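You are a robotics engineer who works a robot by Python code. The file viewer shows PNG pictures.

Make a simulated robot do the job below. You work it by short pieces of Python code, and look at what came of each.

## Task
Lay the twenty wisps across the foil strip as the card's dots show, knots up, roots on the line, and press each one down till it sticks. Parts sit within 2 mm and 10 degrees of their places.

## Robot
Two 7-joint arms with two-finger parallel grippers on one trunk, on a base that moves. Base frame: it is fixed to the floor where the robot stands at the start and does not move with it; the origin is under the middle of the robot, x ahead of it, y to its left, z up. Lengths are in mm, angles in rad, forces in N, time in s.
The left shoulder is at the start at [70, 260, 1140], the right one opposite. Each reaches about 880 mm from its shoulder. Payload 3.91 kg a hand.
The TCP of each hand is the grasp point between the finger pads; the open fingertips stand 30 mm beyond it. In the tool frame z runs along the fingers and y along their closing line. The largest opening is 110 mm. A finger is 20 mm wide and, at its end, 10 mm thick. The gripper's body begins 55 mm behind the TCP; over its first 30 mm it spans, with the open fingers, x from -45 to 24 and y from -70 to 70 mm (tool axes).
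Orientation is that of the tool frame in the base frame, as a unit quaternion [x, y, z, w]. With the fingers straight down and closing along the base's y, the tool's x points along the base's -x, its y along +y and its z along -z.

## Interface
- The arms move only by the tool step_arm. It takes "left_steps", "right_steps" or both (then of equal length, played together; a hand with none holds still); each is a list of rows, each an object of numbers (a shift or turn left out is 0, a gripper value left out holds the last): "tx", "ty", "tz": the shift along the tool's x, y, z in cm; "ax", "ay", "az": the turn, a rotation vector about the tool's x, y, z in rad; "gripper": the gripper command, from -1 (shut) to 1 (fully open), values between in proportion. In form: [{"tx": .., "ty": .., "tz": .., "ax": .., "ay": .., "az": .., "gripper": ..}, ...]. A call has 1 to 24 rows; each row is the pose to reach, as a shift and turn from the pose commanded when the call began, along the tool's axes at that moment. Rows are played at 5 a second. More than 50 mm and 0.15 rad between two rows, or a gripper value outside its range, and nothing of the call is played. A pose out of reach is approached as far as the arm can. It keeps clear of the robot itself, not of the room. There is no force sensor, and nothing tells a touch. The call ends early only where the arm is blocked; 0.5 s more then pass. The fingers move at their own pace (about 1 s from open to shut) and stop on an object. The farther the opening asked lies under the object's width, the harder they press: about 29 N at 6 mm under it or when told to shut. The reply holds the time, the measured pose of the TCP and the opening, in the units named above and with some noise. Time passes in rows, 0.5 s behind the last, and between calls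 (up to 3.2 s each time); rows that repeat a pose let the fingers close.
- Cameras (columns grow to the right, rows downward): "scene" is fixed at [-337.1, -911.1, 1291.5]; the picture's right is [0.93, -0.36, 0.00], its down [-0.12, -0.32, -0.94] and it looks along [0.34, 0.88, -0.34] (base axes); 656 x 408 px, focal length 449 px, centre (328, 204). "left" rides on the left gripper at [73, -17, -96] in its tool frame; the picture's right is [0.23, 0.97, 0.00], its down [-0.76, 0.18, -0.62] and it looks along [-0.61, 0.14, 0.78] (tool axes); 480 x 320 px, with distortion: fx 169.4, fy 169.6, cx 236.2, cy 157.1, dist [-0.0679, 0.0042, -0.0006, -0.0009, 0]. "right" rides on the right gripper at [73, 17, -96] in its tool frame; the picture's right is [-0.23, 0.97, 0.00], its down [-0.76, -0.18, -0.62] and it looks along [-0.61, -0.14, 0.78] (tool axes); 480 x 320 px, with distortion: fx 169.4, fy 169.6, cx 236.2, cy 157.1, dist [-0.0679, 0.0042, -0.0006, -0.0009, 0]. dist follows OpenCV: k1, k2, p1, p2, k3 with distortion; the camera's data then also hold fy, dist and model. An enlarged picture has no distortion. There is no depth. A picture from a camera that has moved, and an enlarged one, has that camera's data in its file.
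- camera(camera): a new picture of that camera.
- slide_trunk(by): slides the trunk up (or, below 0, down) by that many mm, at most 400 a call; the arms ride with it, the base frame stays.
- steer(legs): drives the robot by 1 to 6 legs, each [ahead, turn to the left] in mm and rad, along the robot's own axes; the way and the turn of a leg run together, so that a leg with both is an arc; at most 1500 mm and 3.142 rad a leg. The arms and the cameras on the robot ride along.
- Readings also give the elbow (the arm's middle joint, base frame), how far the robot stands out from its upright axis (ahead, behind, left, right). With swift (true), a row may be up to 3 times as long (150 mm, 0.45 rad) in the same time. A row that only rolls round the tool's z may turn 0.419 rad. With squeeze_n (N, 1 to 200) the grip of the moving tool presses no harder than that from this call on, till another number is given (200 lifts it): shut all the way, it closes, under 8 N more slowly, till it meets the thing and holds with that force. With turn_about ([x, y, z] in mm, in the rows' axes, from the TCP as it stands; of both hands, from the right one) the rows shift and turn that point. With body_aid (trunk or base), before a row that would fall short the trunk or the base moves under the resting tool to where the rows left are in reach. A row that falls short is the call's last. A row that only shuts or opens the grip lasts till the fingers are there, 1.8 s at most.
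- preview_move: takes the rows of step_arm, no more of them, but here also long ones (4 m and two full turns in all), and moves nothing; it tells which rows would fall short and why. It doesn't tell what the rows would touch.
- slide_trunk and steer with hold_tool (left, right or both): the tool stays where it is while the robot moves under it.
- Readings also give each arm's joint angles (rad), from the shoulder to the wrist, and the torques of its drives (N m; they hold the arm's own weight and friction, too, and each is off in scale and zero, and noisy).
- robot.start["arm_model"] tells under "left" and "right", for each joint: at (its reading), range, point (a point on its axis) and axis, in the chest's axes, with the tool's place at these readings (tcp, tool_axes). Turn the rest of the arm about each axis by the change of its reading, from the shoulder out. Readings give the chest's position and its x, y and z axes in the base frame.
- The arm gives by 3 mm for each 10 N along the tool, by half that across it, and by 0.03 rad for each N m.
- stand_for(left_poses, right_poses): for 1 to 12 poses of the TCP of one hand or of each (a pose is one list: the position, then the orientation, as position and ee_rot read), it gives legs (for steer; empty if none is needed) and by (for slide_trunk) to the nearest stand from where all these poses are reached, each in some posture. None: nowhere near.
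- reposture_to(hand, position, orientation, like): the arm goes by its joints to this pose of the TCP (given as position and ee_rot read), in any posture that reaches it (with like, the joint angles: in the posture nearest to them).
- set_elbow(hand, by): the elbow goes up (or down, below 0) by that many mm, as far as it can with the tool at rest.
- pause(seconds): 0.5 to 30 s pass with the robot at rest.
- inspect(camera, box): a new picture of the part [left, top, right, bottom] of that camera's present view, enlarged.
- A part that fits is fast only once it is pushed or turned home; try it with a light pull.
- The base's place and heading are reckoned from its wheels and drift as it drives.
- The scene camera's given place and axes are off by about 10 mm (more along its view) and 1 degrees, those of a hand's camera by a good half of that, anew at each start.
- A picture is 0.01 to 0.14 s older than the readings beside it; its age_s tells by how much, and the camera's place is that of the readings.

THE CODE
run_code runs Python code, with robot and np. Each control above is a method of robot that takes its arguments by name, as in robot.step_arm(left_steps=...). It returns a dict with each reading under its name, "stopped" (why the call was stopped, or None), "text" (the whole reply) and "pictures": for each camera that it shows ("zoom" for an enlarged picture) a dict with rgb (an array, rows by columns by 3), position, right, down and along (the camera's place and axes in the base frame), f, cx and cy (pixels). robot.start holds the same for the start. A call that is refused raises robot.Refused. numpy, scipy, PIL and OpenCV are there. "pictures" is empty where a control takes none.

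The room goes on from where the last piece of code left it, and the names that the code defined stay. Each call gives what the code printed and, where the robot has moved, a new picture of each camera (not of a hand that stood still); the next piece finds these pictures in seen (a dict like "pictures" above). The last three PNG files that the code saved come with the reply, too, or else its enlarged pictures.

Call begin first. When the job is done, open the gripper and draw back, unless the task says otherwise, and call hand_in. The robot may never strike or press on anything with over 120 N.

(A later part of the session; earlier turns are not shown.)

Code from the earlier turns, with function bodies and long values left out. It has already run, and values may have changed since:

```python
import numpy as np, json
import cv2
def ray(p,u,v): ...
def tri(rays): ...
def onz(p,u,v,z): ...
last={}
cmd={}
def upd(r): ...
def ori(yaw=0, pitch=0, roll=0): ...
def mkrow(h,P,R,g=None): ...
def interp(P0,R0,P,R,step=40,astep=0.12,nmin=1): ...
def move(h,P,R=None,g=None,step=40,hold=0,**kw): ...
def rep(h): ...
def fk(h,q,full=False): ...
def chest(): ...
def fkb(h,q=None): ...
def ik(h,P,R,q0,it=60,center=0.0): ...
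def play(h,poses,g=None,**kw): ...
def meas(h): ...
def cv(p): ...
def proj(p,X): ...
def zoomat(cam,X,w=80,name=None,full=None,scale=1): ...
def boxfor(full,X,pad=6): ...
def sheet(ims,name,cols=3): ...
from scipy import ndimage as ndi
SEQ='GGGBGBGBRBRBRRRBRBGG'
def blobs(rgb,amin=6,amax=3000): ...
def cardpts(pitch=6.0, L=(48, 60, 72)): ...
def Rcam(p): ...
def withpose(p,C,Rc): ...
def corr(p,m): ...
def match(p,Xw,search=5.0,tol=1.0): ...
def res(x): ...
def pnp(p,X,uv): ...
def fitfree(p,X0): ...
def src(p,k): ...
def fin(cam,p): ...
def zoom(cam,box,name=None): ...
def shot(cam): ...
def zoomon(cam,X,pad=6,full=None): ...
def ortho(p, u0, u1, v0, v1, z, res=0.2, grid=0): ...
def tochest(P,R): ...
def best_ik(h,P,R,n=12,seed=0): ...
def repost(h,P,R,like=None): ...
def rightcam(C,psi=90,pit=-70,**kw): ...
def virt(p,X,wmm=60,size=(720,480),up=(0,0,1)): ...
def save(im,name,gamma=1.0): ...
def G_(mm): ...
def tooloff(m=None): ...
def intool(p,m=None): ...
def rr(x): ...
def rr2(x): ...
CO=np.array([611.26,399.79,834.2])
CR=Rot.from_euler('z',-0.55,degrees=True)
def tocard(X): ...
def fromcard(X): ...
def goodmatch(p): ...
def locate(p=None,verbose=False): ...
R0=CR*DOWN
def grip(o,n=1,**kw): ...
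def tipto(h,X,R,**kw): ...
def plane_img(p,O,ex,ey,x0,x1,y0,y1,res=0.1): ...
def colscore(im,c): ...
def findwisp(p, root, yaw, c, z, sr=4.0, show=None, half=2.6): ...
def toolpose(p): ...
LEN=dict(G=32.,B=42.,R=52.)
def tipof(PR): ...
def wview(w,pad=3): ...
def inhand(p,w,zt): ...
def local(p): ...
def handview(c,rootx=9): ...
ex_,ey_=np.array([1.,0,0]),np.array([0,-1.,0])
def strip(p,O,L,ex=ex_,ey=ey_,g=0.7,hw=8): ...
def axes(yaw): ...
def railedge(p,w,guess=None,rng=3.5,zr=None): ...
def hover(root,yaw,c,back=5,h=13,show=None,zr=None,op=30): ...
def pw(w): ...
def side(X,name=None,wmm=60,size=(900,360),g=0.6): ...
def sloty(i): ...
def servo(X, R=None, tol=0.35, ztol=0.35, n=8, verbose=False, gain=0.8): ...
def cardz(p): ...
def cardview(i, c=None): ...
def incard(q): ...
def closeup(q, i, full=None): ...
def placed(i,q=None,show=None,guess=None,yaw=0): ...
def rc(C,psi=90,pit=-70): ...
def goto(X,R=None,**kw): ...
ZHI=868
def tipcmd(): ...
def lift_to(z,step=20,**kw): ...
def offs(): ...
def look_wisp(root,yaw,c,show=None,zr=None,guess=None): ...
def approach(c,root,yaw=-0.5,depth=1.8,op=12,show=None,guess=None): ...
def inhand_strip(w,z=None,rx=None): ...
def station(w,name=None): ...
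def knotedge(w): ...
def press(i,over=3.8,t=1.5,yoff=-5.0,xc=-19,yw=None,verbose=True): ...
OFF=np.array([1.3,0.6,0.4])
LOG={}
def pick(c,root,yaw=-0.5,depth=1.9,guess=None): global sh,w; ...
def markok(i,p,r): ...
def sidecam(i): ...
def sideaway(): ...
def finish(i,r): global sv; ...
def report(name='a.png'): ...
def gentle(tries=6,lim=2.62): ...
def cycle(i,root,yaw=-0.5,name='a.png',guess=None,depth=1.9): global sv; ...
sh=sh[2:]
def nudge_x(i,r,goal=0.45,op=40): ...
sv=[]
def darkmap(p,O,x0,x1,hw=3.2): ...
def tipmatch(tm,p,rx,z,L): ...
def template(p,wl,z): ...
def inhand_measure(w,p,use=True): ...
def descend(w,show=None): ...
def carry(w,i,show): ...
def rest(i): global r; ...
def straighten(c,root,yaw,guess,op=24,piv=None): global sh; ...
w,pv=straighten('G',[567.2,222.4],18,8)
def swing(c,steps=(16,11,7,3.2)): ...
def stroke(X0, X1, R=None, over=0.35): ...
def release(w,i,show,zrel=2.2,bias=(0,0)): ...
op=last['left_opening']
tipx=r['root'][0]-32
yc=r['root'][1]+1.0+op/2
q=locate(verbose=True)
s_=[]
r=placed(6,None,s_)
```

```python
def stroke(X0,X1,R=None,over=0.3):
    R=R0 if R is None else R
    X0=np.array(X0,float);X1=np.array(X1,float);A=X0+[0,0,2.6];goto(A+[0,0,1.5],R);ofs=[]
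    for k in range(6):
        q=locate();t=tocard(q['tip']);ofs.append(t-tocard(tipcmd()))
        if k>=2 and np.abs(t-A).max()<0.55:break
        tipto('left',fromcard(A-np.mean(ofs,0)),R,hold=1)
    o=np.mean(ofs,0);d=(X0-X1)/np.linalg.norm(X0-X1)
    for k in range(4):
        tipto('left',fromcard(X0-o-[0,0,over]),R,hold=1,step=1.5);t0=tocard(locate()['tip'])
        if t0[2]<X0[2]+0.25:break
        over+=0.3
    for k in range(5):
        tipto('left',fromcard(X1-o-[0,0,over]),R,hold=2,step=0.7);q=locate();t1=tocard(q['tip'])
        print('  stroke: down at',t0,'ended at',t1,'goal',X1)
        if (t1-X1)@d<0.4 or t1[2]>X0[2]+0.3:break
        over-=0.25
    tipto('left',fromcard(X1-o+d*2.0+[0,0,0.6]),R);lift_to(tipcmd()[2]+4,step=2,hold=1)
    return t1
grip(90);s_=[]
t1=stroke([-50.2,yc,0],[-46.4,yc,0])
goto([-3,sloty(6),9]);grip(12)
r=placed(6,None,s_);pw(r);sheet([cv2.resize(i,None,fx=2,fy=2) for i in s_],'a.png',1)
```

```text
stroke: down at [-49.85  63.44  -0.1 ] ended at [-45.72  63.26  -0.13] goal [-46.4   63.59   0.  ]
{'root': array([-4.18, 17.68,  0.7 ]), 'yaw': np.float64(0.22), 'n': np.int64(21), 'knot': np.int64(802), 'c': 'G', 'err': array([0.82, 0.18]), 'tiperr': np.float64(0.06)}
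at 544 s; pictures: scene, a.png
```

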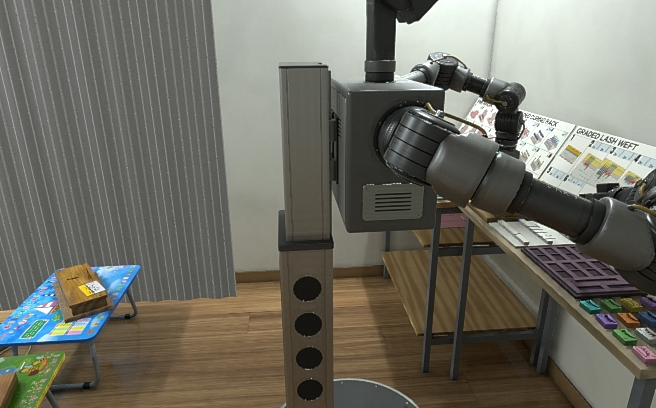

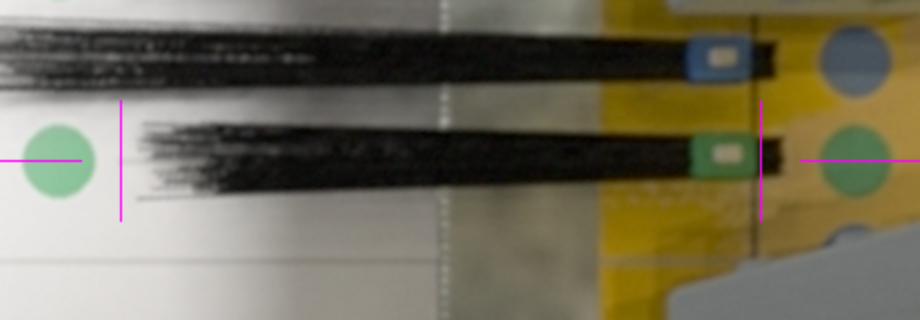

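```python
sh=sh[-1:];finish(6,r);report('a.png')
def rest(i):
    global r
    carry(w,i,sh);r=release(w,i,sh,bias=(-0.2,0.05))
    assert r is not None and abs(r['err'][0])<1.15 and abs(r['err'][1])<1.0 and abs(r['tiperr'])<1.1,'landed off'
    m=markok(i,closeup(locate(),i),r);print('white mark',round(m,2));assert m>0.55,'no white mark'
    finish(i,r)
cycle(7,[643,218.5],name='b.png')
```

```text
press: tip [-18.42  12.73   1.04] ang [-0.06 -0.2   0.09] shoulder torque change -4.7 travel past contact 3.6
{'root': array([-4.26, 17.64,  0.7 ]), 'yaw': np.float64(-0.02), 'n': np.int64(21), 'knot': np.int64(796), 'c': 'G', 'err': array([0.74, 0.14]), 'tiperr': np.float64(0.15)}
== place 7 B
wisp B [641.63 217.64 779.8 ] yaw -0.3 ovh 14.6 rootx 0.3 dz [-1.4  -0.4  -1.36 -0.5   0.66  0.69] open 12.0
down: pic z 778.0 meas z 778.2 local (array([-0.53, -0.41,  2.7 ]), np.float64(0.1))
  close 1.4 3.1
  close 2.4 2.4
station: centre 0.96 mm above the tips, slope -0.2 deg, n 32, fit 0.01, sc 10.11, finger slope -0.3, open 2.4
in hand: root x from pre-grip 0.16, from knot None, from tip -0.74 (fit 0.002) -> -0.74
in hand: root x from pre-grip 0.16, from knot None, from tip -0.64 (fit 0.012) -> -0.74
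before release: tries 2 err [ 0.12 -0.16 -1.31] ang [-0.23  0.15  0.13] n 30 open 2.4
after release: err [-0.2   0.68 -1.25] open 10.0
{'root': array([-4.73, 12.24,  0.7 ]), 'yaw': np.float64(-0.57), 'n': np.int64(31), 'knot': np.int64(424), 'c': 'B', 'err': array([ 0.27, -0.26]), 'tiperr': np.float64(0.16)}
white mark 0.81
press: tip [-18.73   7.08   0.79] ang [-0.12  0.01  0.11] shoulder torque change -3.9 travel past contact 3.3
{'root': array([-4.79, 12.21,  0.7 ]), 'yaw': np.float64(-0.57), 'n': np.int64(31), 'knot': np.int64(418), 'c': 'B', 'err': array([ 0.21, -0.29]), 'tiperr': np.float64(0.13)}
at 594 s; pictures: scene, left, a.png, b.png
```

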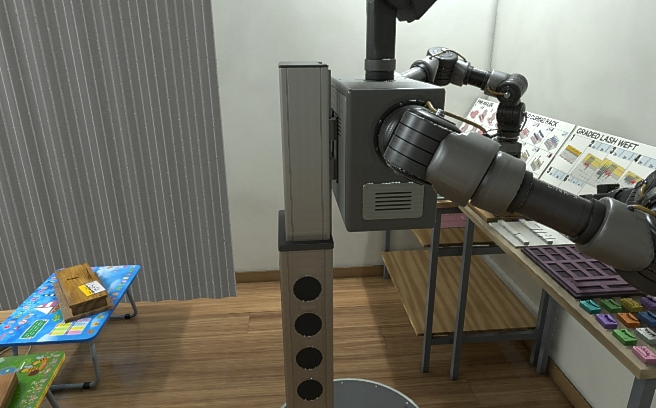

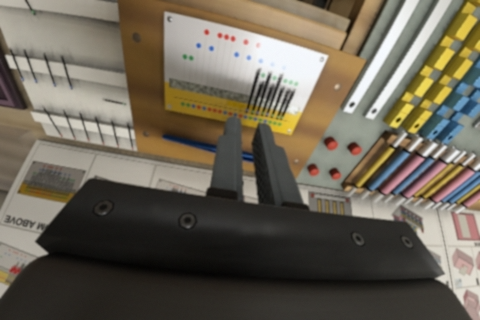

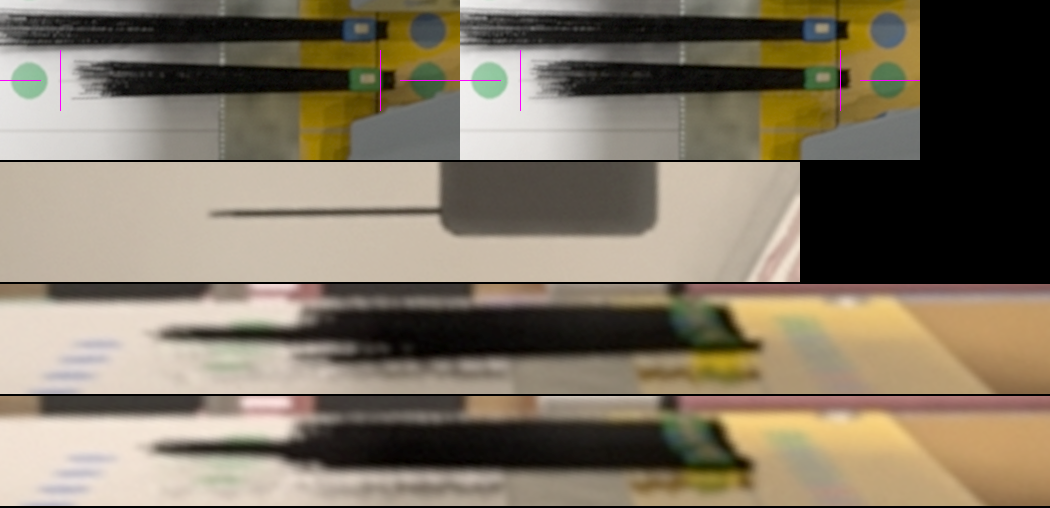

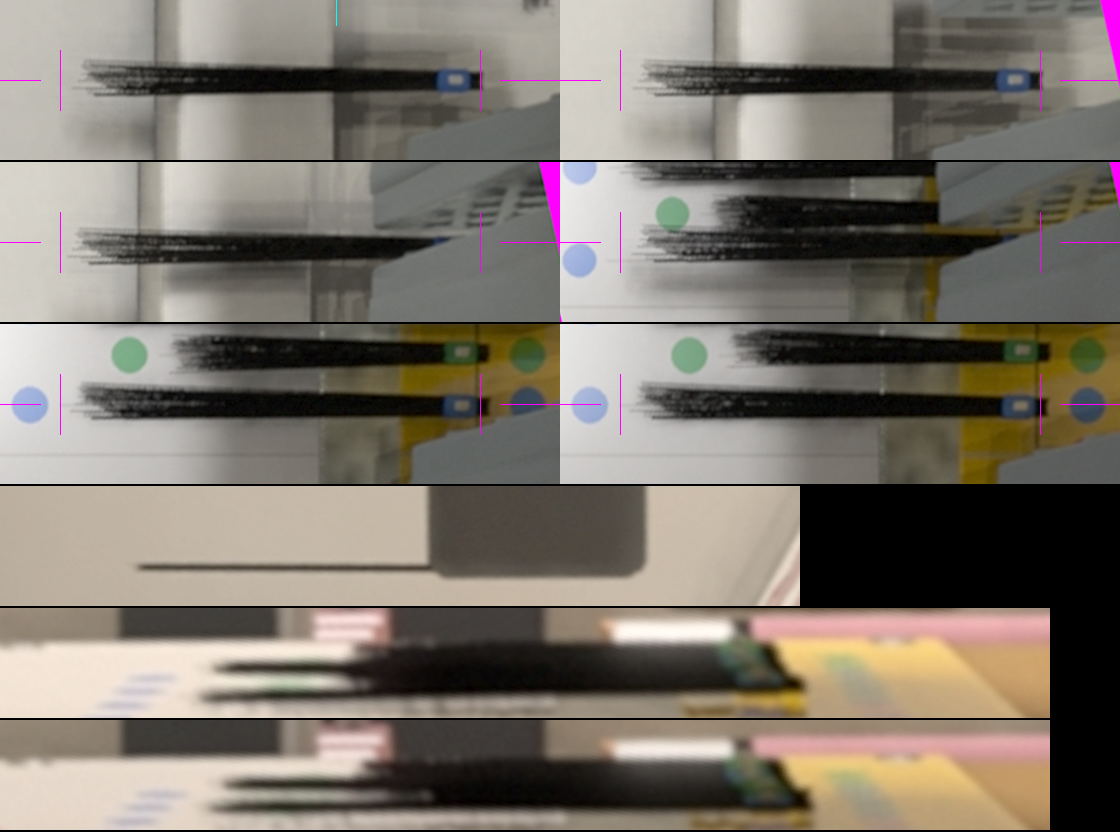

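```python
def survey(ids,name='a.png',pos=None):
    out={};ims=[]
    for grp in [ids[k:k+5] for k in range(0,len(ids),5)]:
        yc=np.mean([sloty(i) for i in grp]);X=[6,yc+22,8]
        if tipcmd()[2]<CO[2]+5 :lift_to(CO[2]+9)
        tipto('left',fromcard([X[0],X[1],max(12,tipcmd()[2]-CO[2])]),R0,g=G_(90),squeeze_n=200);tipto('left',fromcard(X)-OFF,R0,step=12,hold=3)
        q=locate()
        for i in grp:
            r_=placed(i,q);out[i]=r_;o=LOG.get(i,{}).get('r')
            print(i,SEQ[i],None if r_ is None else('root %5.2f %5.2f tip %5.2f yaw %5.2f'%(*r_['err'],r_['tiperr'],r_['yaw'])),'| was',None if o is None else('root %5.2f %5.2f tip %5.2f yaw %5.2f'%(*o['err'],o['tiperr'],o['yaw'])))
        p=closeup(q,grp[len(grp)//2]);im,_,_=plane_img(p,np.array([0,yc,1.0]),ex_,ey_,-64,4,-14,14,0.1);ims.append((255*(im/255.)**0.7).astype(np.uint8))
    sheet(ims,name,2);return out
S1=survey(list(range(8)))
```

```text
0 G root  0.17 -0.65 tip  0.02 yaw -1.21 | was None
1 G root  0.33  0.31 tip  0.37 yaw -0.10 | was None
2 G root  0.12 -0.27 tip -0.29 yaw  0.04 | was root  0.12 -0.33 tip -0.31 yaw -0.04
3 B root  0.03 -0.67 tip -0.18 yaw -0.67 | was root -0.24 -0.56 tip -0.32 yaw -0.32
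4 G root  0.18 -0.09 tip  0.29 yaw -0.69 | was root  0.10 -0.05 tip  0.32 yaw -0.67
5 B root  0.54  0.02 tip -0.02 yaw  0.06 | was root  0.32  0.03 tip -0.10 yaw  0.18
6 G root  0.78  0.15 tip  0.83 yaw -1.22 | was root  0.74  0.14 tip  0.15 yaw -0.02
7 B root  0.51 -0.32 tip  0.26 yaw -0.79 | was root  0.21 -0.29 tip  0.13 yaw -0.57
at 598 s; pictures: scene, left, a.png
```

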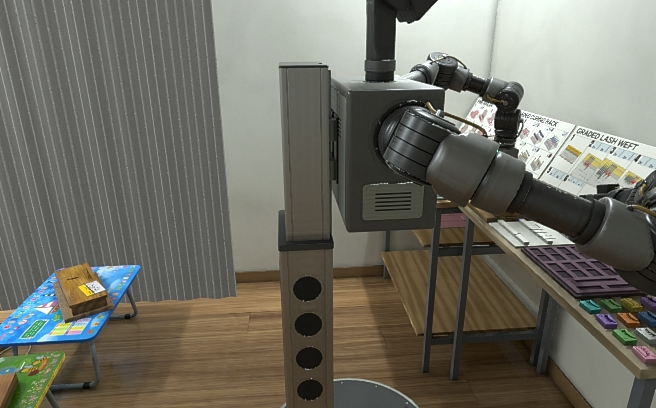

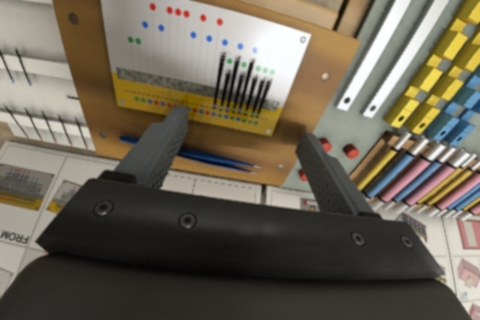

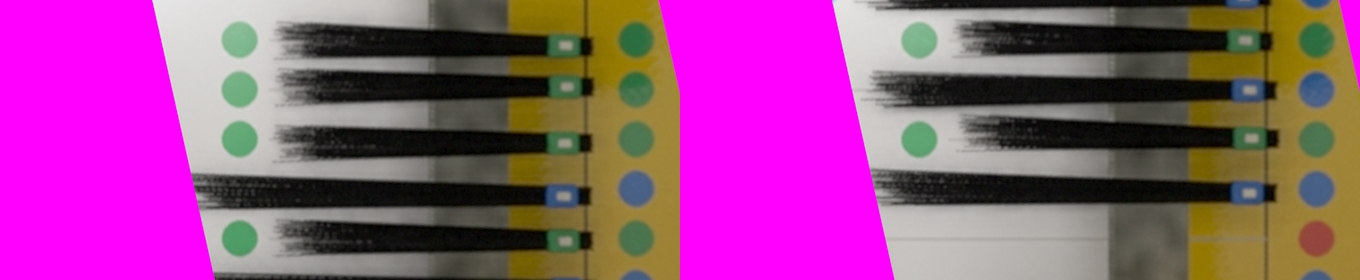

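```python
def centreline(p,r_,c,z=0.7):
    L=LEN[c];ex,ey=axes(r_['yaw']);O=r_['root'].copy();O[2]=z
    im,xs,ys=plane_img(p,O,ex,ey,-L+5,-5,-3,3,0.05);g=im.astype(float).mean(2);out=[]
    for j in range(0,len(xs)-29,30):
        pr=g[:,j:j+30].mean(1);m=len(ys)//2;lo=np.median(pr[m-12:m+13]);e=[]
        for sgn in(-1,1):
            h=pr[m::sgn][:52];hi=h[20:].max()
            if hi-lo<20 or hi>250:break
            th=lo+0.4*(hi-lo);ks=np.where(h[12:]>th)[0]
            if not len(ks):break
            k=ks[0]+12;e.append(sgn*0.05*(k-1+(th-h[k-1])/(h[k]-h[k-1]+1e-6)))
        out.append((xs[j+15],-np.mean(e) if len(e)==2 else np.nan))
    return np.array(out)
def tilts(ids,R_):
    res_={}
    for grp in [ids[k:k+5] for k in range(0,len(ids),5)]:
        yc=np.mean([sloty(i) for i in grp]);V=[]
        for dy in(-62,62):
            X=np.array([-1,yc+22+dy,16.])
            if tipcmd()[2]<CO[2]+14:lift_to(CO[2]+16)
            tipto('left',fromcard(X)-OFF,R0,g=G_(110),step=25,hold=3,squeeze_n=200);q=locate();d={}
            for i in grp:
                p=closeup(q,i);d[i]=(centreline(p,R_[i],SEQ[i]),(R_[i]['root'][1]-p['position'][1])/(p['position'][2]-0.7))
            V.append(d)
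        for i in grp:
            (a,ta),(b,tb)=V[0][i],V[1][i];h=0.7+(a[:,1]-b[:,1])/(ta-tb);ok=np.isfinite(h)
            if ok.sum()<5:print(i,'too few');continue
            co=np.polyfit(a[ok,0],h[ok],1)
            for _ in range(3):
                e=np.abs(np.polyval(co,a[:,0])-h);ok2=ok&(np.nan_to_num(e,nan=9)<max(0.04,2.5*np.nanmedian(e)));co=np.polyfit(a[ok2,0],h[ok2],1)
            res_[i]=np.degrees(co[0]);print(i,SEQ[i],'tilt %.2f deg; mid-height at root %.2f, foil %.2f, tip %.2f; n %d, scatter %.3f'%(np.degrees(co[0]),co[1],np.polyval(co,-12),np.polyval(co,-LEN[SEQ[i]]),ok2.sum(),np.nanmedian(e)))
    return res_
tl=tilts(list(range(8)),S1)
```

```text
0 G tilt 0.35 deg; mid-height at root 0.81, foil 0.74, tip 0.62; n 14, scatter 0.043
1 G tilt 1.61 deg; mid-height at root 1.15, foil 0.82, tip 0.25; n 12, scatter 0.055
2 G tilt 0.71 deg; mid-height at root 0.87, foil 0.72, tip 0.47; n 11, scatter 0.023
3 B tilt 0.75 deg; mid-height at root 0.95, foil 0.79, tip 0.40; n 19, scatter 0.044
4 G tilt 0.87 deg; mid-height at root 0.94, foil 0.76, tip 0.46; n 12, scatter 0.022
5 B tilt -0.02 deg; mid-height at root 0.71, foil 0.72, tip 0.73; n 21, scatter 0.119
6 G tilt 1.28 deg; mid-height at root 1.06, foil 0.79, tip 0.35; n 12, scatter 0.058
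7 B tilt 0.53 deg; mid-height at root 0.88, foil 0.77, tip 0.49; n 20, scatter 0.037
at 605 s; pictures: scene, left, 1820_zoom.png, 1822_zoom.png, 1824_zoom.png
```

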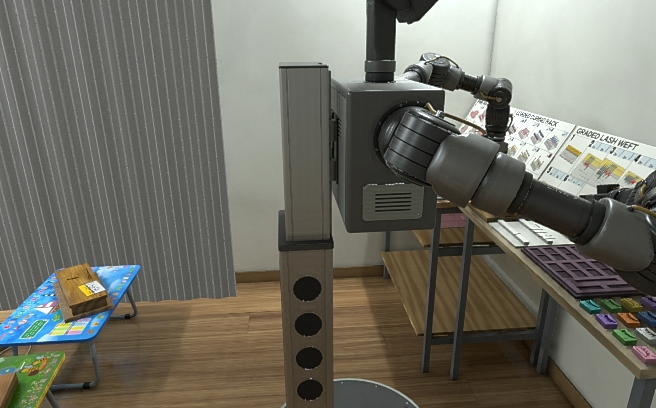

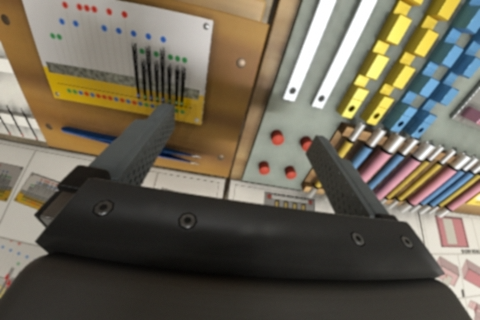

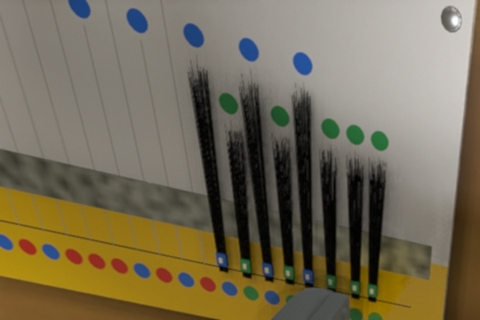

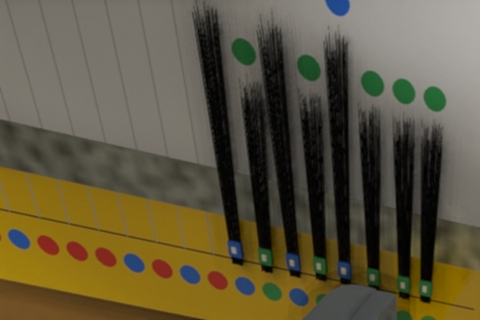

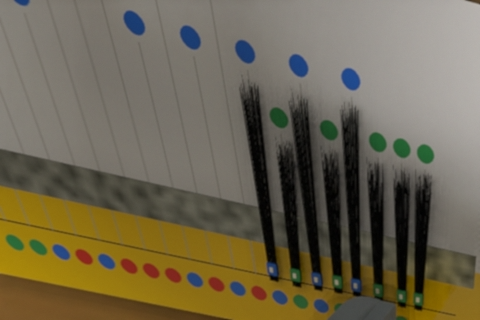

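```python
def markxy(p,r_,z=1.4):
    ex,ey=axes(r_['yaw']);O=r_['root'].copy();O[2]=z
    im,xs,ys=plane_img(p,O,ex,ey,-4.2,-1.3,-0.85,0.85,0.025);f=im.astype(float)
    g=f[...,0] if r_['c']!='R' else f[...,2]
    g=ndi.gaussian_filter(g,2);lo=np.percentile(g,25);hi=g[10:-10,10:-10].max();wt=np.maximum(g-(lo+0.5*(hi-lo)),0)
    lab,n=ndi.label(wt>0);k=np.unravel_index((g*(np.abs(ys)<0.6)[:,None]).argmax(),g.shape);wt=wt*(lab==lab[k])
    return O+ex*(wt.sum(0)@xs/wt.sum())+ey*(wt.sum(1)@ys/wt.sum())
def fray(p,r_,z=0.7):
    L=LEN[r_['c']];ex,ey=axes(r_['yaw']);O=r_['root'].copy();O[2]=z
    im,xs,ys=plane_img(p,O,ex,ey,-L+0.5,-L+6,-2.6,2.6,0.04);g=np.log(im.astype(float).mean(2)+20)
    g=ndi.gaussian_filter(g,(1,8));return (g-ndi.gaussian_filter1d(g,14,axis=0))
def shift_y(a,b):
    sc=[(a[20:-20]*np.roll(b,s,0)[20:-20]).sum() for s in range(-18,19)];k=int(np.clip(np.argmax(sc),1,35))
    return (k-18+0.5*(sc[k-1]-sc[k+1])/(sc[k-1]-2*sc[k]+sc[k+1]))*0.04
def heights(ids,R_,dy=55):
    res_={}
    for grp in [ids[k:k+4] for k in range(0,len(ids),4)]:
        yc=np.mean([sloty(i) for i in grp]);V=[]
        for d_ in(-dy,dy):
            X=np.array([1,yc+22+d_,9.])
            if tipcmd()[2]<CO[2]+7:lift_to(CO[2]+9)
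            tipto('left',fromcard(X)-OFF,R0,g=G_(110),step=25,hold=3,squeeze_n=200);q=locate();d={}
            for i in grp:
                p=closeup(q,i);d[i]=(markxy(p,R_[i]),fray(p,R_[i]),p['position'],p)
            V.append(d)
        for i in grp:
            A,B=V[0][i],V[1][i];M,e=tri([(a[2],(a[0]-a[2])/np.linalg.norm(a[0]-a[2])) for a in(A,B)])
            y=R_[i]['root'][1];ta,tb=[(y-a[2][1])/(a[2][2]-0.7) for a in(A,B)]
            ht=0.7-shift_y(A[1],B[1])/(ta-tb);res_[i]=(M[2],ht)
            print(i,SEQ[i],'mark height %.2f (miss %.2f), tip height %.2f, mark-tip %.2f'%(M[2],e[0],ht,M[2]-ht))
    return res_
H1=heights(list(range(8)),S1)
```

```text
0 G mark height 1.65 (miss 0.02), tip height 0.31, mark-tip 1.34
1 G mark height 1.63 (miss 0.00), tip height 0.47, mark-tip 1.16
2 G mark height 1.65 (miss 0.04), tip height 0.30, mark-tip 1.35
3 B mark height 1.71 (miss 0.01), tip height 0.48, mark-tip 1.22
4 G mark height 1.68 (miss 0.02), tip height 0.33, mark-tip 1.36
5 B mark height 1.47 (miss 0.01), tip height 1.36, mark-tip 0.11
6 G mark height 1.91 (miss 0.04), tip height 0.21, mark-tip 1.70
7 B mark height 1.68 (miss 0.00), tip height 0.66, mark-tip 1.02
at 612 s; pictures: scene, left, 1865_zoom.png, 1867_zoom.png, 1869_zoom.png
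```

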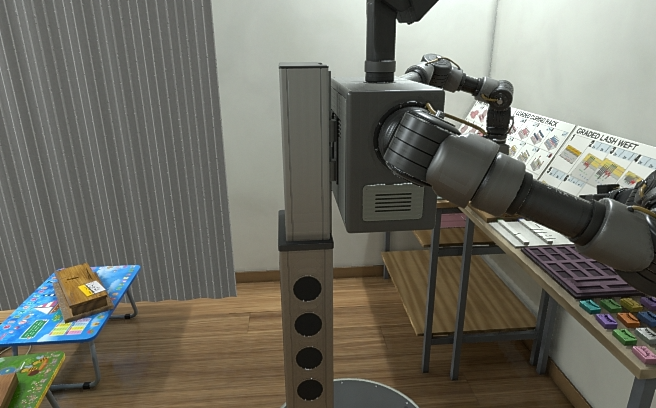

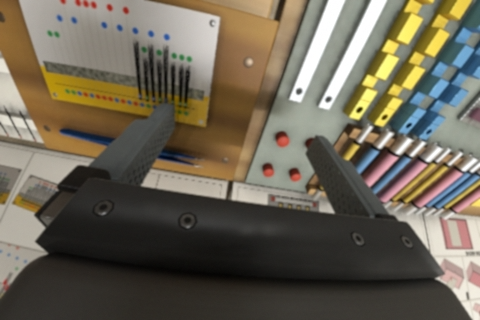

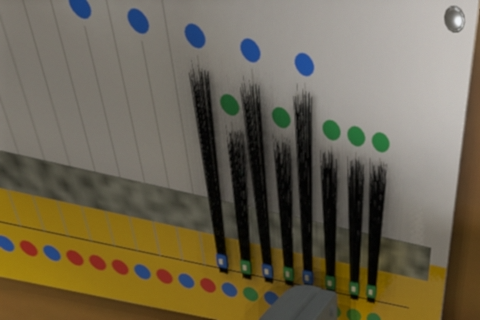

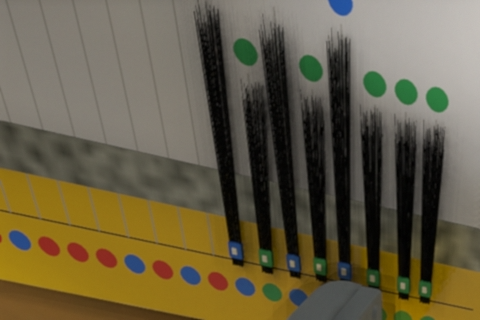

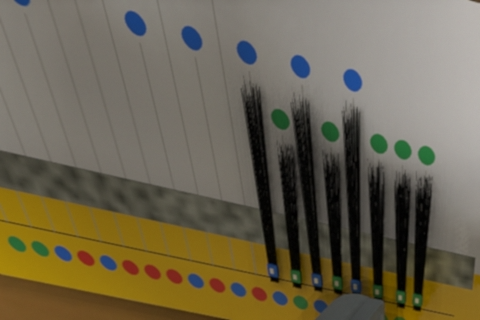

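```python
lift_to(CO[2]+14);tipto('left',fromcard([-19,19.6,14]),R0,g=-1,hold=4)
press(6,over=5,yoff=0,yw=19.6)
lift_to(CO[2]+12);grip(110)
H1=heights(list(range(8)),S1);S1=survey(list(range(8)))
```

```text
press: tip [-19.04  18.78   1.23] ang [ 0.12 -0.3   0.23] shoulder torque change -4.1 travel past contact 5.0
0 G mark height 1.68 (miss 0.00), tip height 0.33, mark-tip 1.34
1 G mark height 1.59 (miss 0.03), tip height 0.41, mark-tip 1.18
2 G mark height 1.69 (miss 0.01), tip height 0.33, mark-tip 1.36
3 B mark height 1.73 (miss 0.02), tip height 0.48, mark-tip 1.25
4 G mark height 1.70 (miss 0.02), tip height 0.34, mark-tip 1.36
5 B mark height 1.50 (miss 0.02), tip height 1.39, mark-tip 0.11
6 G mark height 1.96 (miss 0.00), tip height 0.29, mark-tip 1.67
7 B mark height 1.71 (miss 0.00), tip height 0.65, mark-tip 1.06
0 G root  0.19 -0.66 tip  0.04 yaw -1.25 | was None
1 G root  0.33  0.33 tip  0.37 yaw -0.06 | was None
2 G root  0.11 -0.29 tip -0.28 yaw -0.01 | was root  0.12 -0.33 tip -0.31 yaw -0.04
3 B root -0.04 -0.67 tip -0.18 yaw -0.66 | was root -0.24 -0.56 tip -0.32 yaw -0.32
4 G root  0.11 -0.08 tip  0.30 yaw -0.67 | was root  0.10 -0.05 tip  0.32 yaw -0.67
5 B root  0.58  0.03 tip -0.04 yaw  0.09 | was root  0.32  0.03 tip -0.10 yaw  0.18
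6 G root  0.92 -0.03 tip  0.71 yaw -1.31 | was root  0.74  0.14 tip  0.15 yaw -0.02
7 B root  0.49 -0.32 tip  0.25 yaw -0.78 | was root  0.21 -0.29 tip  0.13 yaw -0.57
at 634 s; pictures: scene, left, a.png
```

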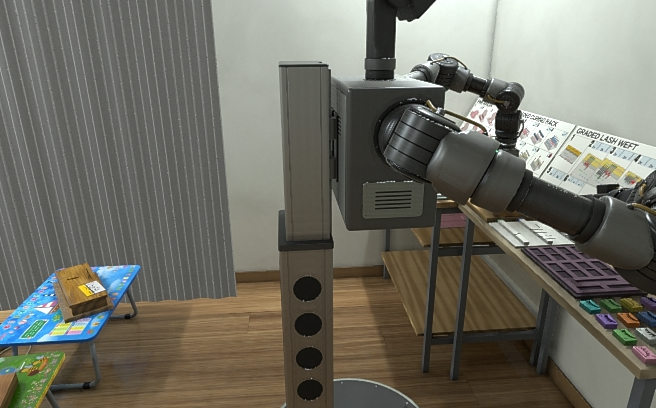

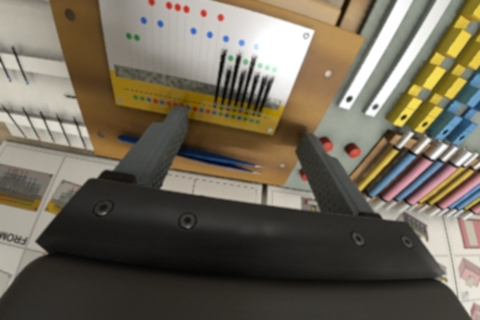

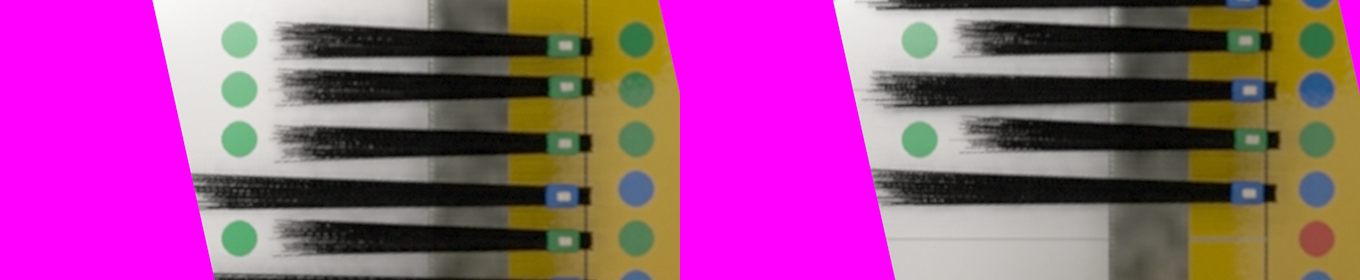

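```python
RP=CR*ori(0,-6)
def press3(yc,over=4.0,t=1.5,xline=-17.0):
    if tipcmd()[2]<CO[2]+7:lift_to(CO[2]+9)
    X=np.array([xline+9.5,yc,4.3])
    tipto('left',fromcard([X[0],X[1],max(9,tipcmd()[2]-CO[2])]),RP,g=-1,step=20,squeeze_n=200)
    if last['left_opening']>0.6:grip(0,squeeze_n=200);upd(robot.pause(seconds=0.5))
    goto(X+[0,0,1.5],RP);ofs=[]
    for k in range(7):
        q=locate();t_=tocard(q['tip']);ofs.append(t_-tocard(tipcmd()))
        if k>=2 and np.abs(t_-X).max()<0.5:break
        tipto('left',fromcard(X-np.mean(ofs,0)),RP,hold=1)
    o=np.mean(ofs,0);zc=2.15
    def P_(z):return(fromcard(np.array([X[0],X[1],z])-o)-RP.apply([0,0.2,30]),RP)
    tq0=last['left_joint torques'][0]
    play('left',[P_(z) for z in np.r_[np.arange(3.6,1.4,-0.35),np.arange(1.0,zc-over,-0.8)]]+[P_(zc-over)]*3);upd(robot.pause(seconds=t));q=locate();t_=tocard(q['tip'])
    print('press: tip',t_,'wanted y %.1f'%yc,'ang',q['ang'],'shoulder torque change %.1f'%(last['left_joint torques'][0]-tq0),'travel past contact %.1f'%(t_[2]-(zc-over)))
    play('left',[P_(z) for z in np.arange(zc-over+1.0,4,1.0)]+[P_(7),P_(10),P_(10)])
    tipto('left',tipcmd(),R0)
press3(19.5,over=5.5)
grip(110)
H1=heights(list(range(8)),S1);S1=survey(list(range(8)))
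```

```text
press: tip [-7.73 19.08  2.23] wanted y 19.5 ang [-0.02 -5.91  0.18] shoulder torque change -5.0 travel past contact 5.6
0 G mark height 1.70 (miss 0.01), tip height 0.36, mark-tip 1.34
1 G mark height 1.66 (miss 0.02), tip height 0.50, mark-tip 1.16
2 G mark height 1.69 (miss 0.01), tip height 0.34, mark-tip 1.35
3 B mark height 1.73 (miss 0.02), tip height 0.54, mark-tip 1.18
4 G mark height 1.70 (miss 0.00), tip height 0.31, mark-tip 1.40
5 B mark height 1.54 (miss 0.00), tip height 1.41, mark-tip 0.12
6 G mark height 1.79 (miss 0.02), tip height 0.46, mark-tip 1.33
7 B mark height 1.70 (miss 0.00), tip height 0.70, mark-tip 1.00
0 G root  0.24 -0.66 tip  0.00 yaw -1.18 | was None
1 G root  0.33  0.37 tip  0.39 yaw -0.03 | was None
2 G root  0.13 -0.27 tip -0.27 yaw  0.00 | was root  0.12 -0.33 tip -0.31 yaw -0.04
3 B root -0.00 -0.67 tip -0.18 yaw -0.66 | was root -0.24 -0.56 tip -0.32 yaw -0.32
4 G root  0.17 -0.10 tip  0.29 yaw -0.70 | was root  0.10 -0.05 tip  0.32 yaw -0.67
5 B root  0.57 -0.01 tip -0.03 yaw  0.02 | was root  0.32  0.03 tip -0.10 yaw  0.18
6 G root  0.62  0.02 tip  0.72 yaw -1.25 | was root  0.74  0.14 tip  0.15 yaw -0.02
7 B root  0.52 -0.33 tip  0.25 yaw -0.78 | was root  0.21 -0.29 tip  0.13 yaw -0.57
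at 659 s; pictures: scene, a.png
```

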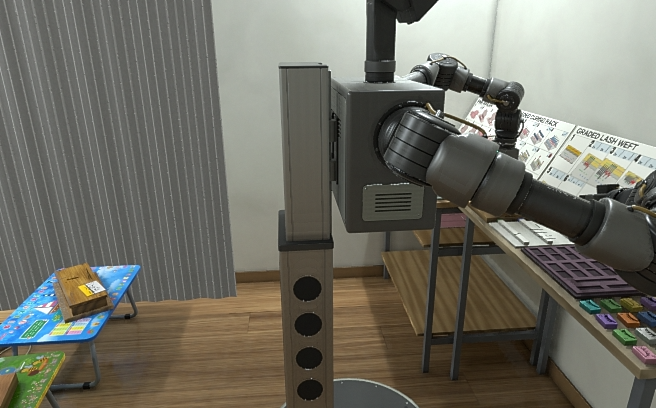

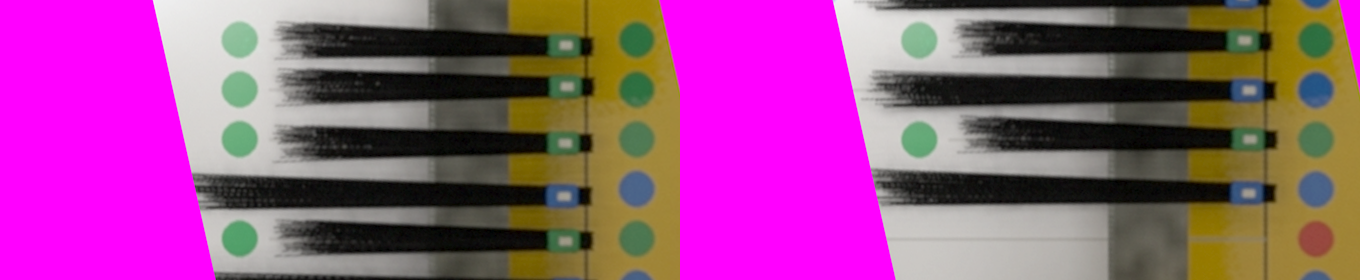

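```python
CUR=dict(S1);HT=dict(H1)
def release(w,i,show,zrel=2.05,bias=(0,0)):
    X=np.array([-5-w['rx']+bias[0],sloty(i)+0.25+bias[1],0.]);ofs=[]
    for k in range(3):
        q=locate();ofs.append(tocard(q['tip'])-tocard(tipcmd()));tipto('left',fromcard(X+[0,0,4.5-0.6*k]-np.mean(ofs,0)),R0,hold=1)
    for k in range(14):
        q=locate();t=tocard(q['tip']);e=X+[0,0,zrel]-t
        if t[2]>1.45:ofs.append(t-tocard(tipcmd()))
        if k>0 and np.abs(e[:2]).max()<0.4 and abs(e[2])<0.45:break
        T_=X+[0,0,zrel+(0.3 if t[2]<1.45 else 0)]-np.mean(ofs[-6:],0)
        if np.linalg.norm(fromcard(T_)-tipcmd())<0.4:tipto('left',fromcard(T_+[0,0,1.2]),R0)
        tipto('left',fromcard(T_),R0,hold=1)
    q=locate();e=X-tocard(q['tip']);print('before release: tries',k,'err',e,'ang',q['ang'],'n',q['n'],'open',last['left_opening'])
    assert np.abs(e[:2]).max()<0.9 and -e[2]<3.0,'not lined up'
    grip(10,squeeze_n=200);q=locate();print('after release: err',X-tocard(q['tip']),'open',last['left_opening'])
    move('left',cmd['left'][0]+[0,0,6],hold=1,step=3)
    r=placed(i,None,show);pw(r);return r
def yfoil(i):
    r_=CUR[i];return r_['root'][1]-12*np.sin(np.radians(r_['yaw']))
def finish(i,r):
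    global sv
    CUR[i]=r;sv=[];grip(110);print('loose:',end=' ');h0=heights([i],CUR)
    press3(yfoil(i-1)-8.0,over=4.5)
    goto([-3,sloty(i),9]);grip(12)
    r2=placed(i,None,sh);pw(r2);CUR[i]=r2;LOG[i]=dict(r=r2,loose=h0[i])
    r3=placed(i-1);print('neighbour moved by',r3['err']-CUR[i-1]['err'],round(r3['tiperr']-CUR[i-1]['tiperr'],2))
    grip(110);HT.update(heights([i-2,i-1,i],CUR));lift_to(ZHI)
def rest(i):
    global r
    carry(w,i,sh);r=release(w,i,sh,bias=(-0.25,0.05))
    assert r is not None and abs(r['err'][0]+0.1)<1.2 and abs(r['err'][1])<1.1 and abs(r['tiperr'])<1.1,'landed off'
    m=markok(i,closeup(locate(),i),r);print('white mark',round(m,2));assert m>0.55,'no white mark'
    finish(i,r)
sv=[]
try:pick('R',[723,261.5],depth=1.7)
finally:report()
```

```text
wisp R [723.59 263.05 779.8 ] yaw -0.5 ovh 20.1 rootx 3.8 dz [ 0.96  1.7  -0.68  0.03  0.72  0.5 ] open 12.2
down: pic z 777.1 meas z 776.0 local (array([4.53, 0.87, 2.5 ]), np.float64(-0.1))
  close 2.9 2.0
station: centre 2.57 mm above the tips, slope -1.0 deg, n 38, fit 0.02, sc 10.16, finger slope -0.5, open 2.5
in hand: root x from pre-grip 4.22, from knot None, from tip 5.12 (fit 0.002) -> 5.12
at 672 s; pictures: scene, left, a.png
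```

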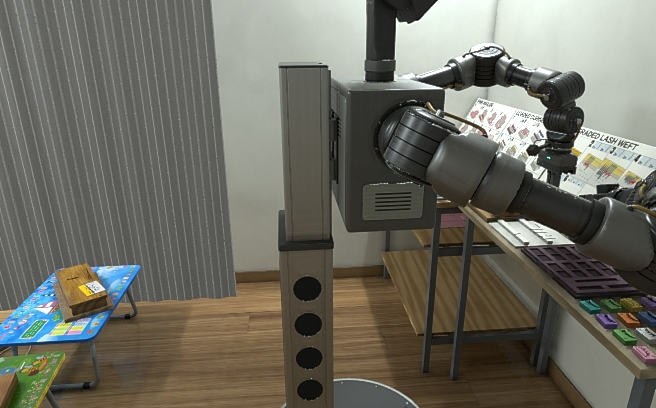

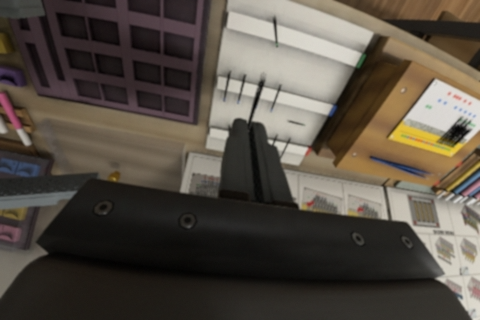

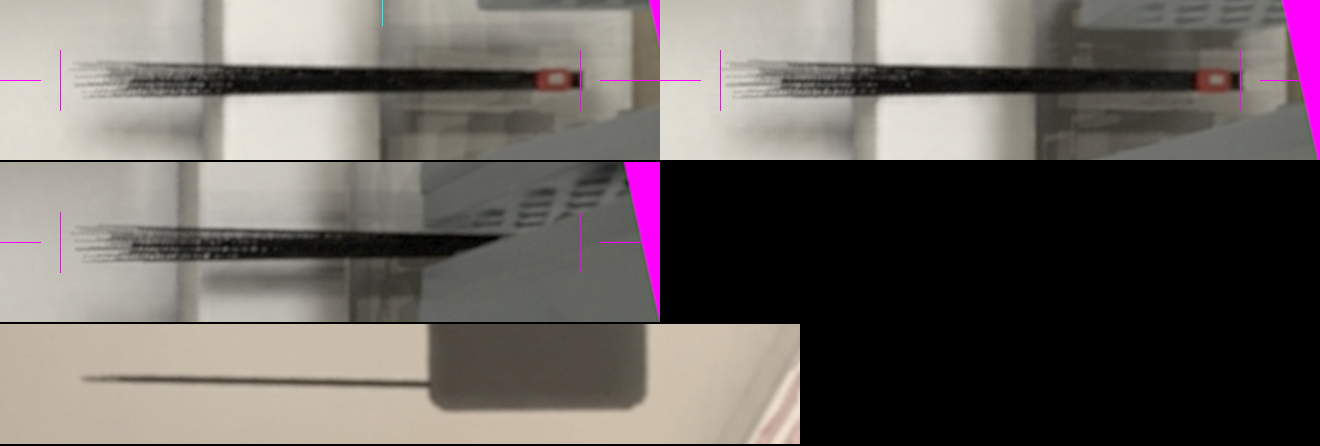

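```python
w['rx']=4.65
try:rest(8)
finally:report()
```

```text
in hand: root x from pre-grip 4.22, from knot None, from tip 5.32 (fit 0.006) -> 4.65
before release: tries 13 err [ 0.4   0.01 -1.69] ang [-0.32 -0.09  0.3 ] n 29 open 2.5
after release: err [ 0.05  0.39 -1.49] open 10.5
{'root': array([-4.72,  7.4 ,  0.7 ]), 'yaw': np.float64(0.33), 'n': np.int64(41), 'knot': np.int64(987), 'c': 'R', 'err': array([ 0.28, -0.1 ]), 'tiperr': np.float64(-0.4)}
white mark 0.63
loose: 8 R mark height 1.70 (miss 0.01), tip height 0.55, mark-tip 1.15
press: tip [-7.23  4.55  2.07] wanted y 4.3 ang [-0.29 -6.03 -0.  ] shoulder torque change -4.6 travel past contact 4.4
{'root': array([-4.96,  7.35,  0.7 ]), 'yaw': np.float64(0.27), 'n': np.int64(41), 'knot': np.int64(1020), 'c': 'R', 'err': array([ 0.04, -0.15]), 'tiperr': np.float64(-0.39)}
neighbour moved by [-0.3   0.08] -0.09
6 G mark height 1.65 (miss 0.01), tip height 0.27, mark-tip 1.38
7 B mark height 1.62 (miss 0.01), tip height 0.60, mark-tip 1.03
8 R mark height 1.53 (miss 0.02), tip height 1.20, mark-tip 0.33
at 717 s; pictures: scene, left, a.png
```

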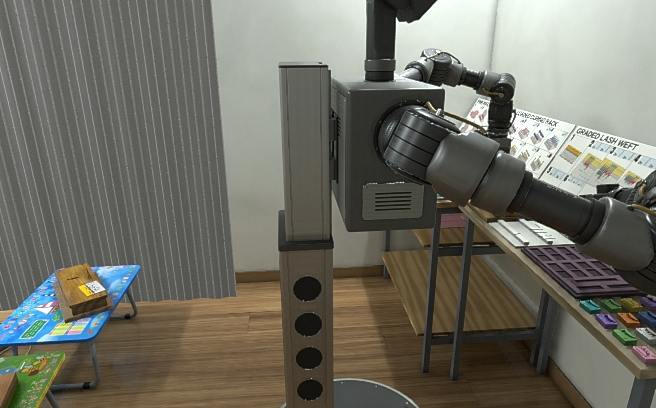

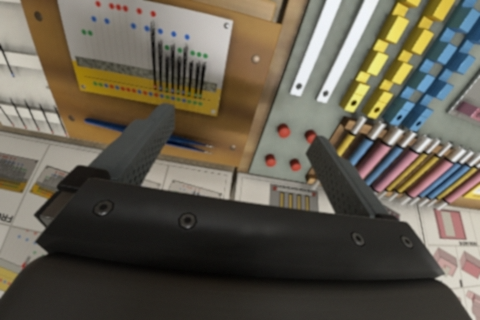

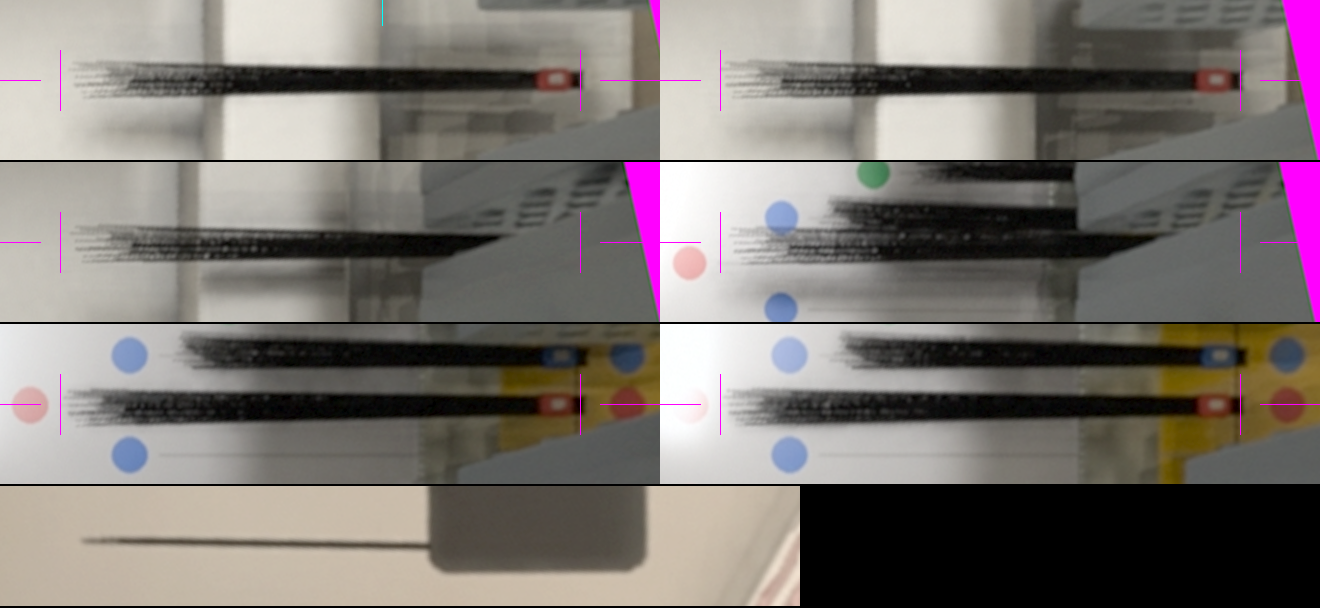

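```python
TM={}
tipto('left',fromcard([4,sloty(7)+10,8])-OFF,R0,g=G_(60),step=12,hold=3);q=locate()
for i in(7,8):
    p=closeup(q,i);r_=findwisp(p,CUR[i]['root'][:2],0,SEQ[i],1.3,sr=3,half=2.4);TM[SEQ[i]]=template(p,r_,0.8);print(i,r_['root'])
print('red template on the last grip:',tipmatch(TM['R'],w['plift'],4.65,w['h']+0.35+np.tan(np.radians(w['slope']))*(4.65-52+14),52))
sheet([cv2.resize((255*(1-TM[c])).astype(np.uint8),None,fx=4,fy=4)[...,None].repeat(3,2) for c in'BR'],'c.png',2)
lift_to(ZHI)
_descend=descend
def descend(w,show=None):
    _descend(w,show)
    if w['c'] in TM:w['tm']=TM[w['c']]
    return w
cycle(9,[642.5,195.3],name='a.png',depth=1.8)
cycle(10,[723,239.5],name='b.png',depth=1.6)
```

```text
7 [-4.82 12.19  1.3 ]
8 [-5.13  7.35  1.3 ]
red template on the last grip: (np.float64(8.15), 0.028871189802885056)
== place 9 B
wisp B [641.28 196.88 779.8 ] yaw -0.4 ovh 14.5 rootx 0.5 dz [ 0.69 -0.4   0.17  0.95  0.08  0.95] open 12.4
down: pic z 776.0 meas z 776.0 local (array([ 1.8 , -0.48,  2.6 ]), np.float64(0.1))
  close 2.8 2.8
  close 2.6 2.7
station: centre 2.80 mm above the tips, slope 0.6 deg, n 29, fit 0.01, sc 10.16, finger slope -0.3, open 2.7
in hand: root x from pre-grip 1.43, from knot None, from tip 2.33 (fit 0.023) -> 2.33
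in hand: root x from pre-grip 1.43, from knot None, from tip 2.83 (fit 0.033) -> 2.33
before release: tries 3 err [-0.38 -0.   -1.76] ang [-0.28  0.03  0.15] n 31 open 2.7
after release: err [-0.7  -0.24 -1.4 ] open 9.0
{'root': array([-5.6 ,  2.87,  0.7 ]), 'yaw': np.float64(0.23), 'n': np.int64(31), 'knot': np.int64(492), 'c': 'B', 'err': array([-0.6 ,  0.37]), 'tiperr': np.float64(0.2)}
white mark 0.82
loose: 9 B mark height 1.84 (miss 0.01), tip height 0.35, mark-tip 1.49
press: tip [-7.14 -0.12  2.16] wanted y -0.7 ang [-0.07 -6.5   0.18] shoulder torque change -4.9 travel past contact 4.5
{'root': array([-5.66,  2.89,  0.7 ]), 'yaw': np.float64(0.23), 'n': np.int64(31), 'knot': np.int64(514), 'c': 'B', 'err': array([-0.66,  0.39]), 'tiperr': np.float64(0.22)}
neighbour moved by [0.1  0.02] -0.06
7 B mark height 1.71 (miss 0.03), tip height 0.69, mark-tip 1.02
8 R mark height 1.60 (miss 0.00), tip height 1.24, mark-tip 0.36
9 B mark height 1.73 (miss 0.01), tip height 0.56, mark-tip 1.18
== place 10 R
wisp R [722.   239.49 779.8 ] yaw -0.5 ovh 20.0 rootx 4.0 dz [ 2.62  1.4   0.58  0.81  0.41 -0.45] open 12.1
down: pic z 777.4 meas z 775.9 local (array([ 3.45, -0.56,  2.4 ]), np.float64(-0.0))
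  close 2.7 2.4
station: centre 2.40 mm above the tips, slope -0.2 deg, n 39, fit 0.01, sc 10.16, finger slope -0.4, open 2.4
in hand: root x from pre-grip 3.19, from knot None, from tip 6.99 (fit 0.032) -> 6.99
in hand: root x from pre-grip 3.19, from knot None, from tip 7.09 (fit 0.036) -> 6.99
before release: tries 1 err [ 0.03  0.08 -2.33] ang [-0.21 -0.02  0.02] n 28 open 2.4
after release: err [-0.16 -0.02 -2.09] open 9.3
None
Traceback (most recent call last):
  File "code82", line 14, in <module>
    cycle(10,[723,239.5],name='b.png',depth=1.6)
    ~~~~~^^^^^^^^^^^^^^^^^^^^^^^^^^^^^^^^^^^^^^^
  File "code62", line 31, in cycle
    try:pick(SEQ[i],root,yaw,depth=depth,guess=guess);rest(i)
                                                      ~~~~^^^
  File "code80", line 31, in rest
    assert r is not None and abs(r['err'][0]+0.1)<1.2 and abs(r['err'][1])<1.1 and abs(r['tiperr'])<1.1,'landed off'
           ^^^^^^^^^^^^^^^^^^^^^^^^^^^^^^^^^^^^^^^^^^^^^^^^^^^^^^^^^^^^^^^^^^^^^^^^^^^^^^^^^^^^^^^^^^^^
AssertionError: landed off
at 785 s; pictures: scene, left, c.png, a.png, b.png
```

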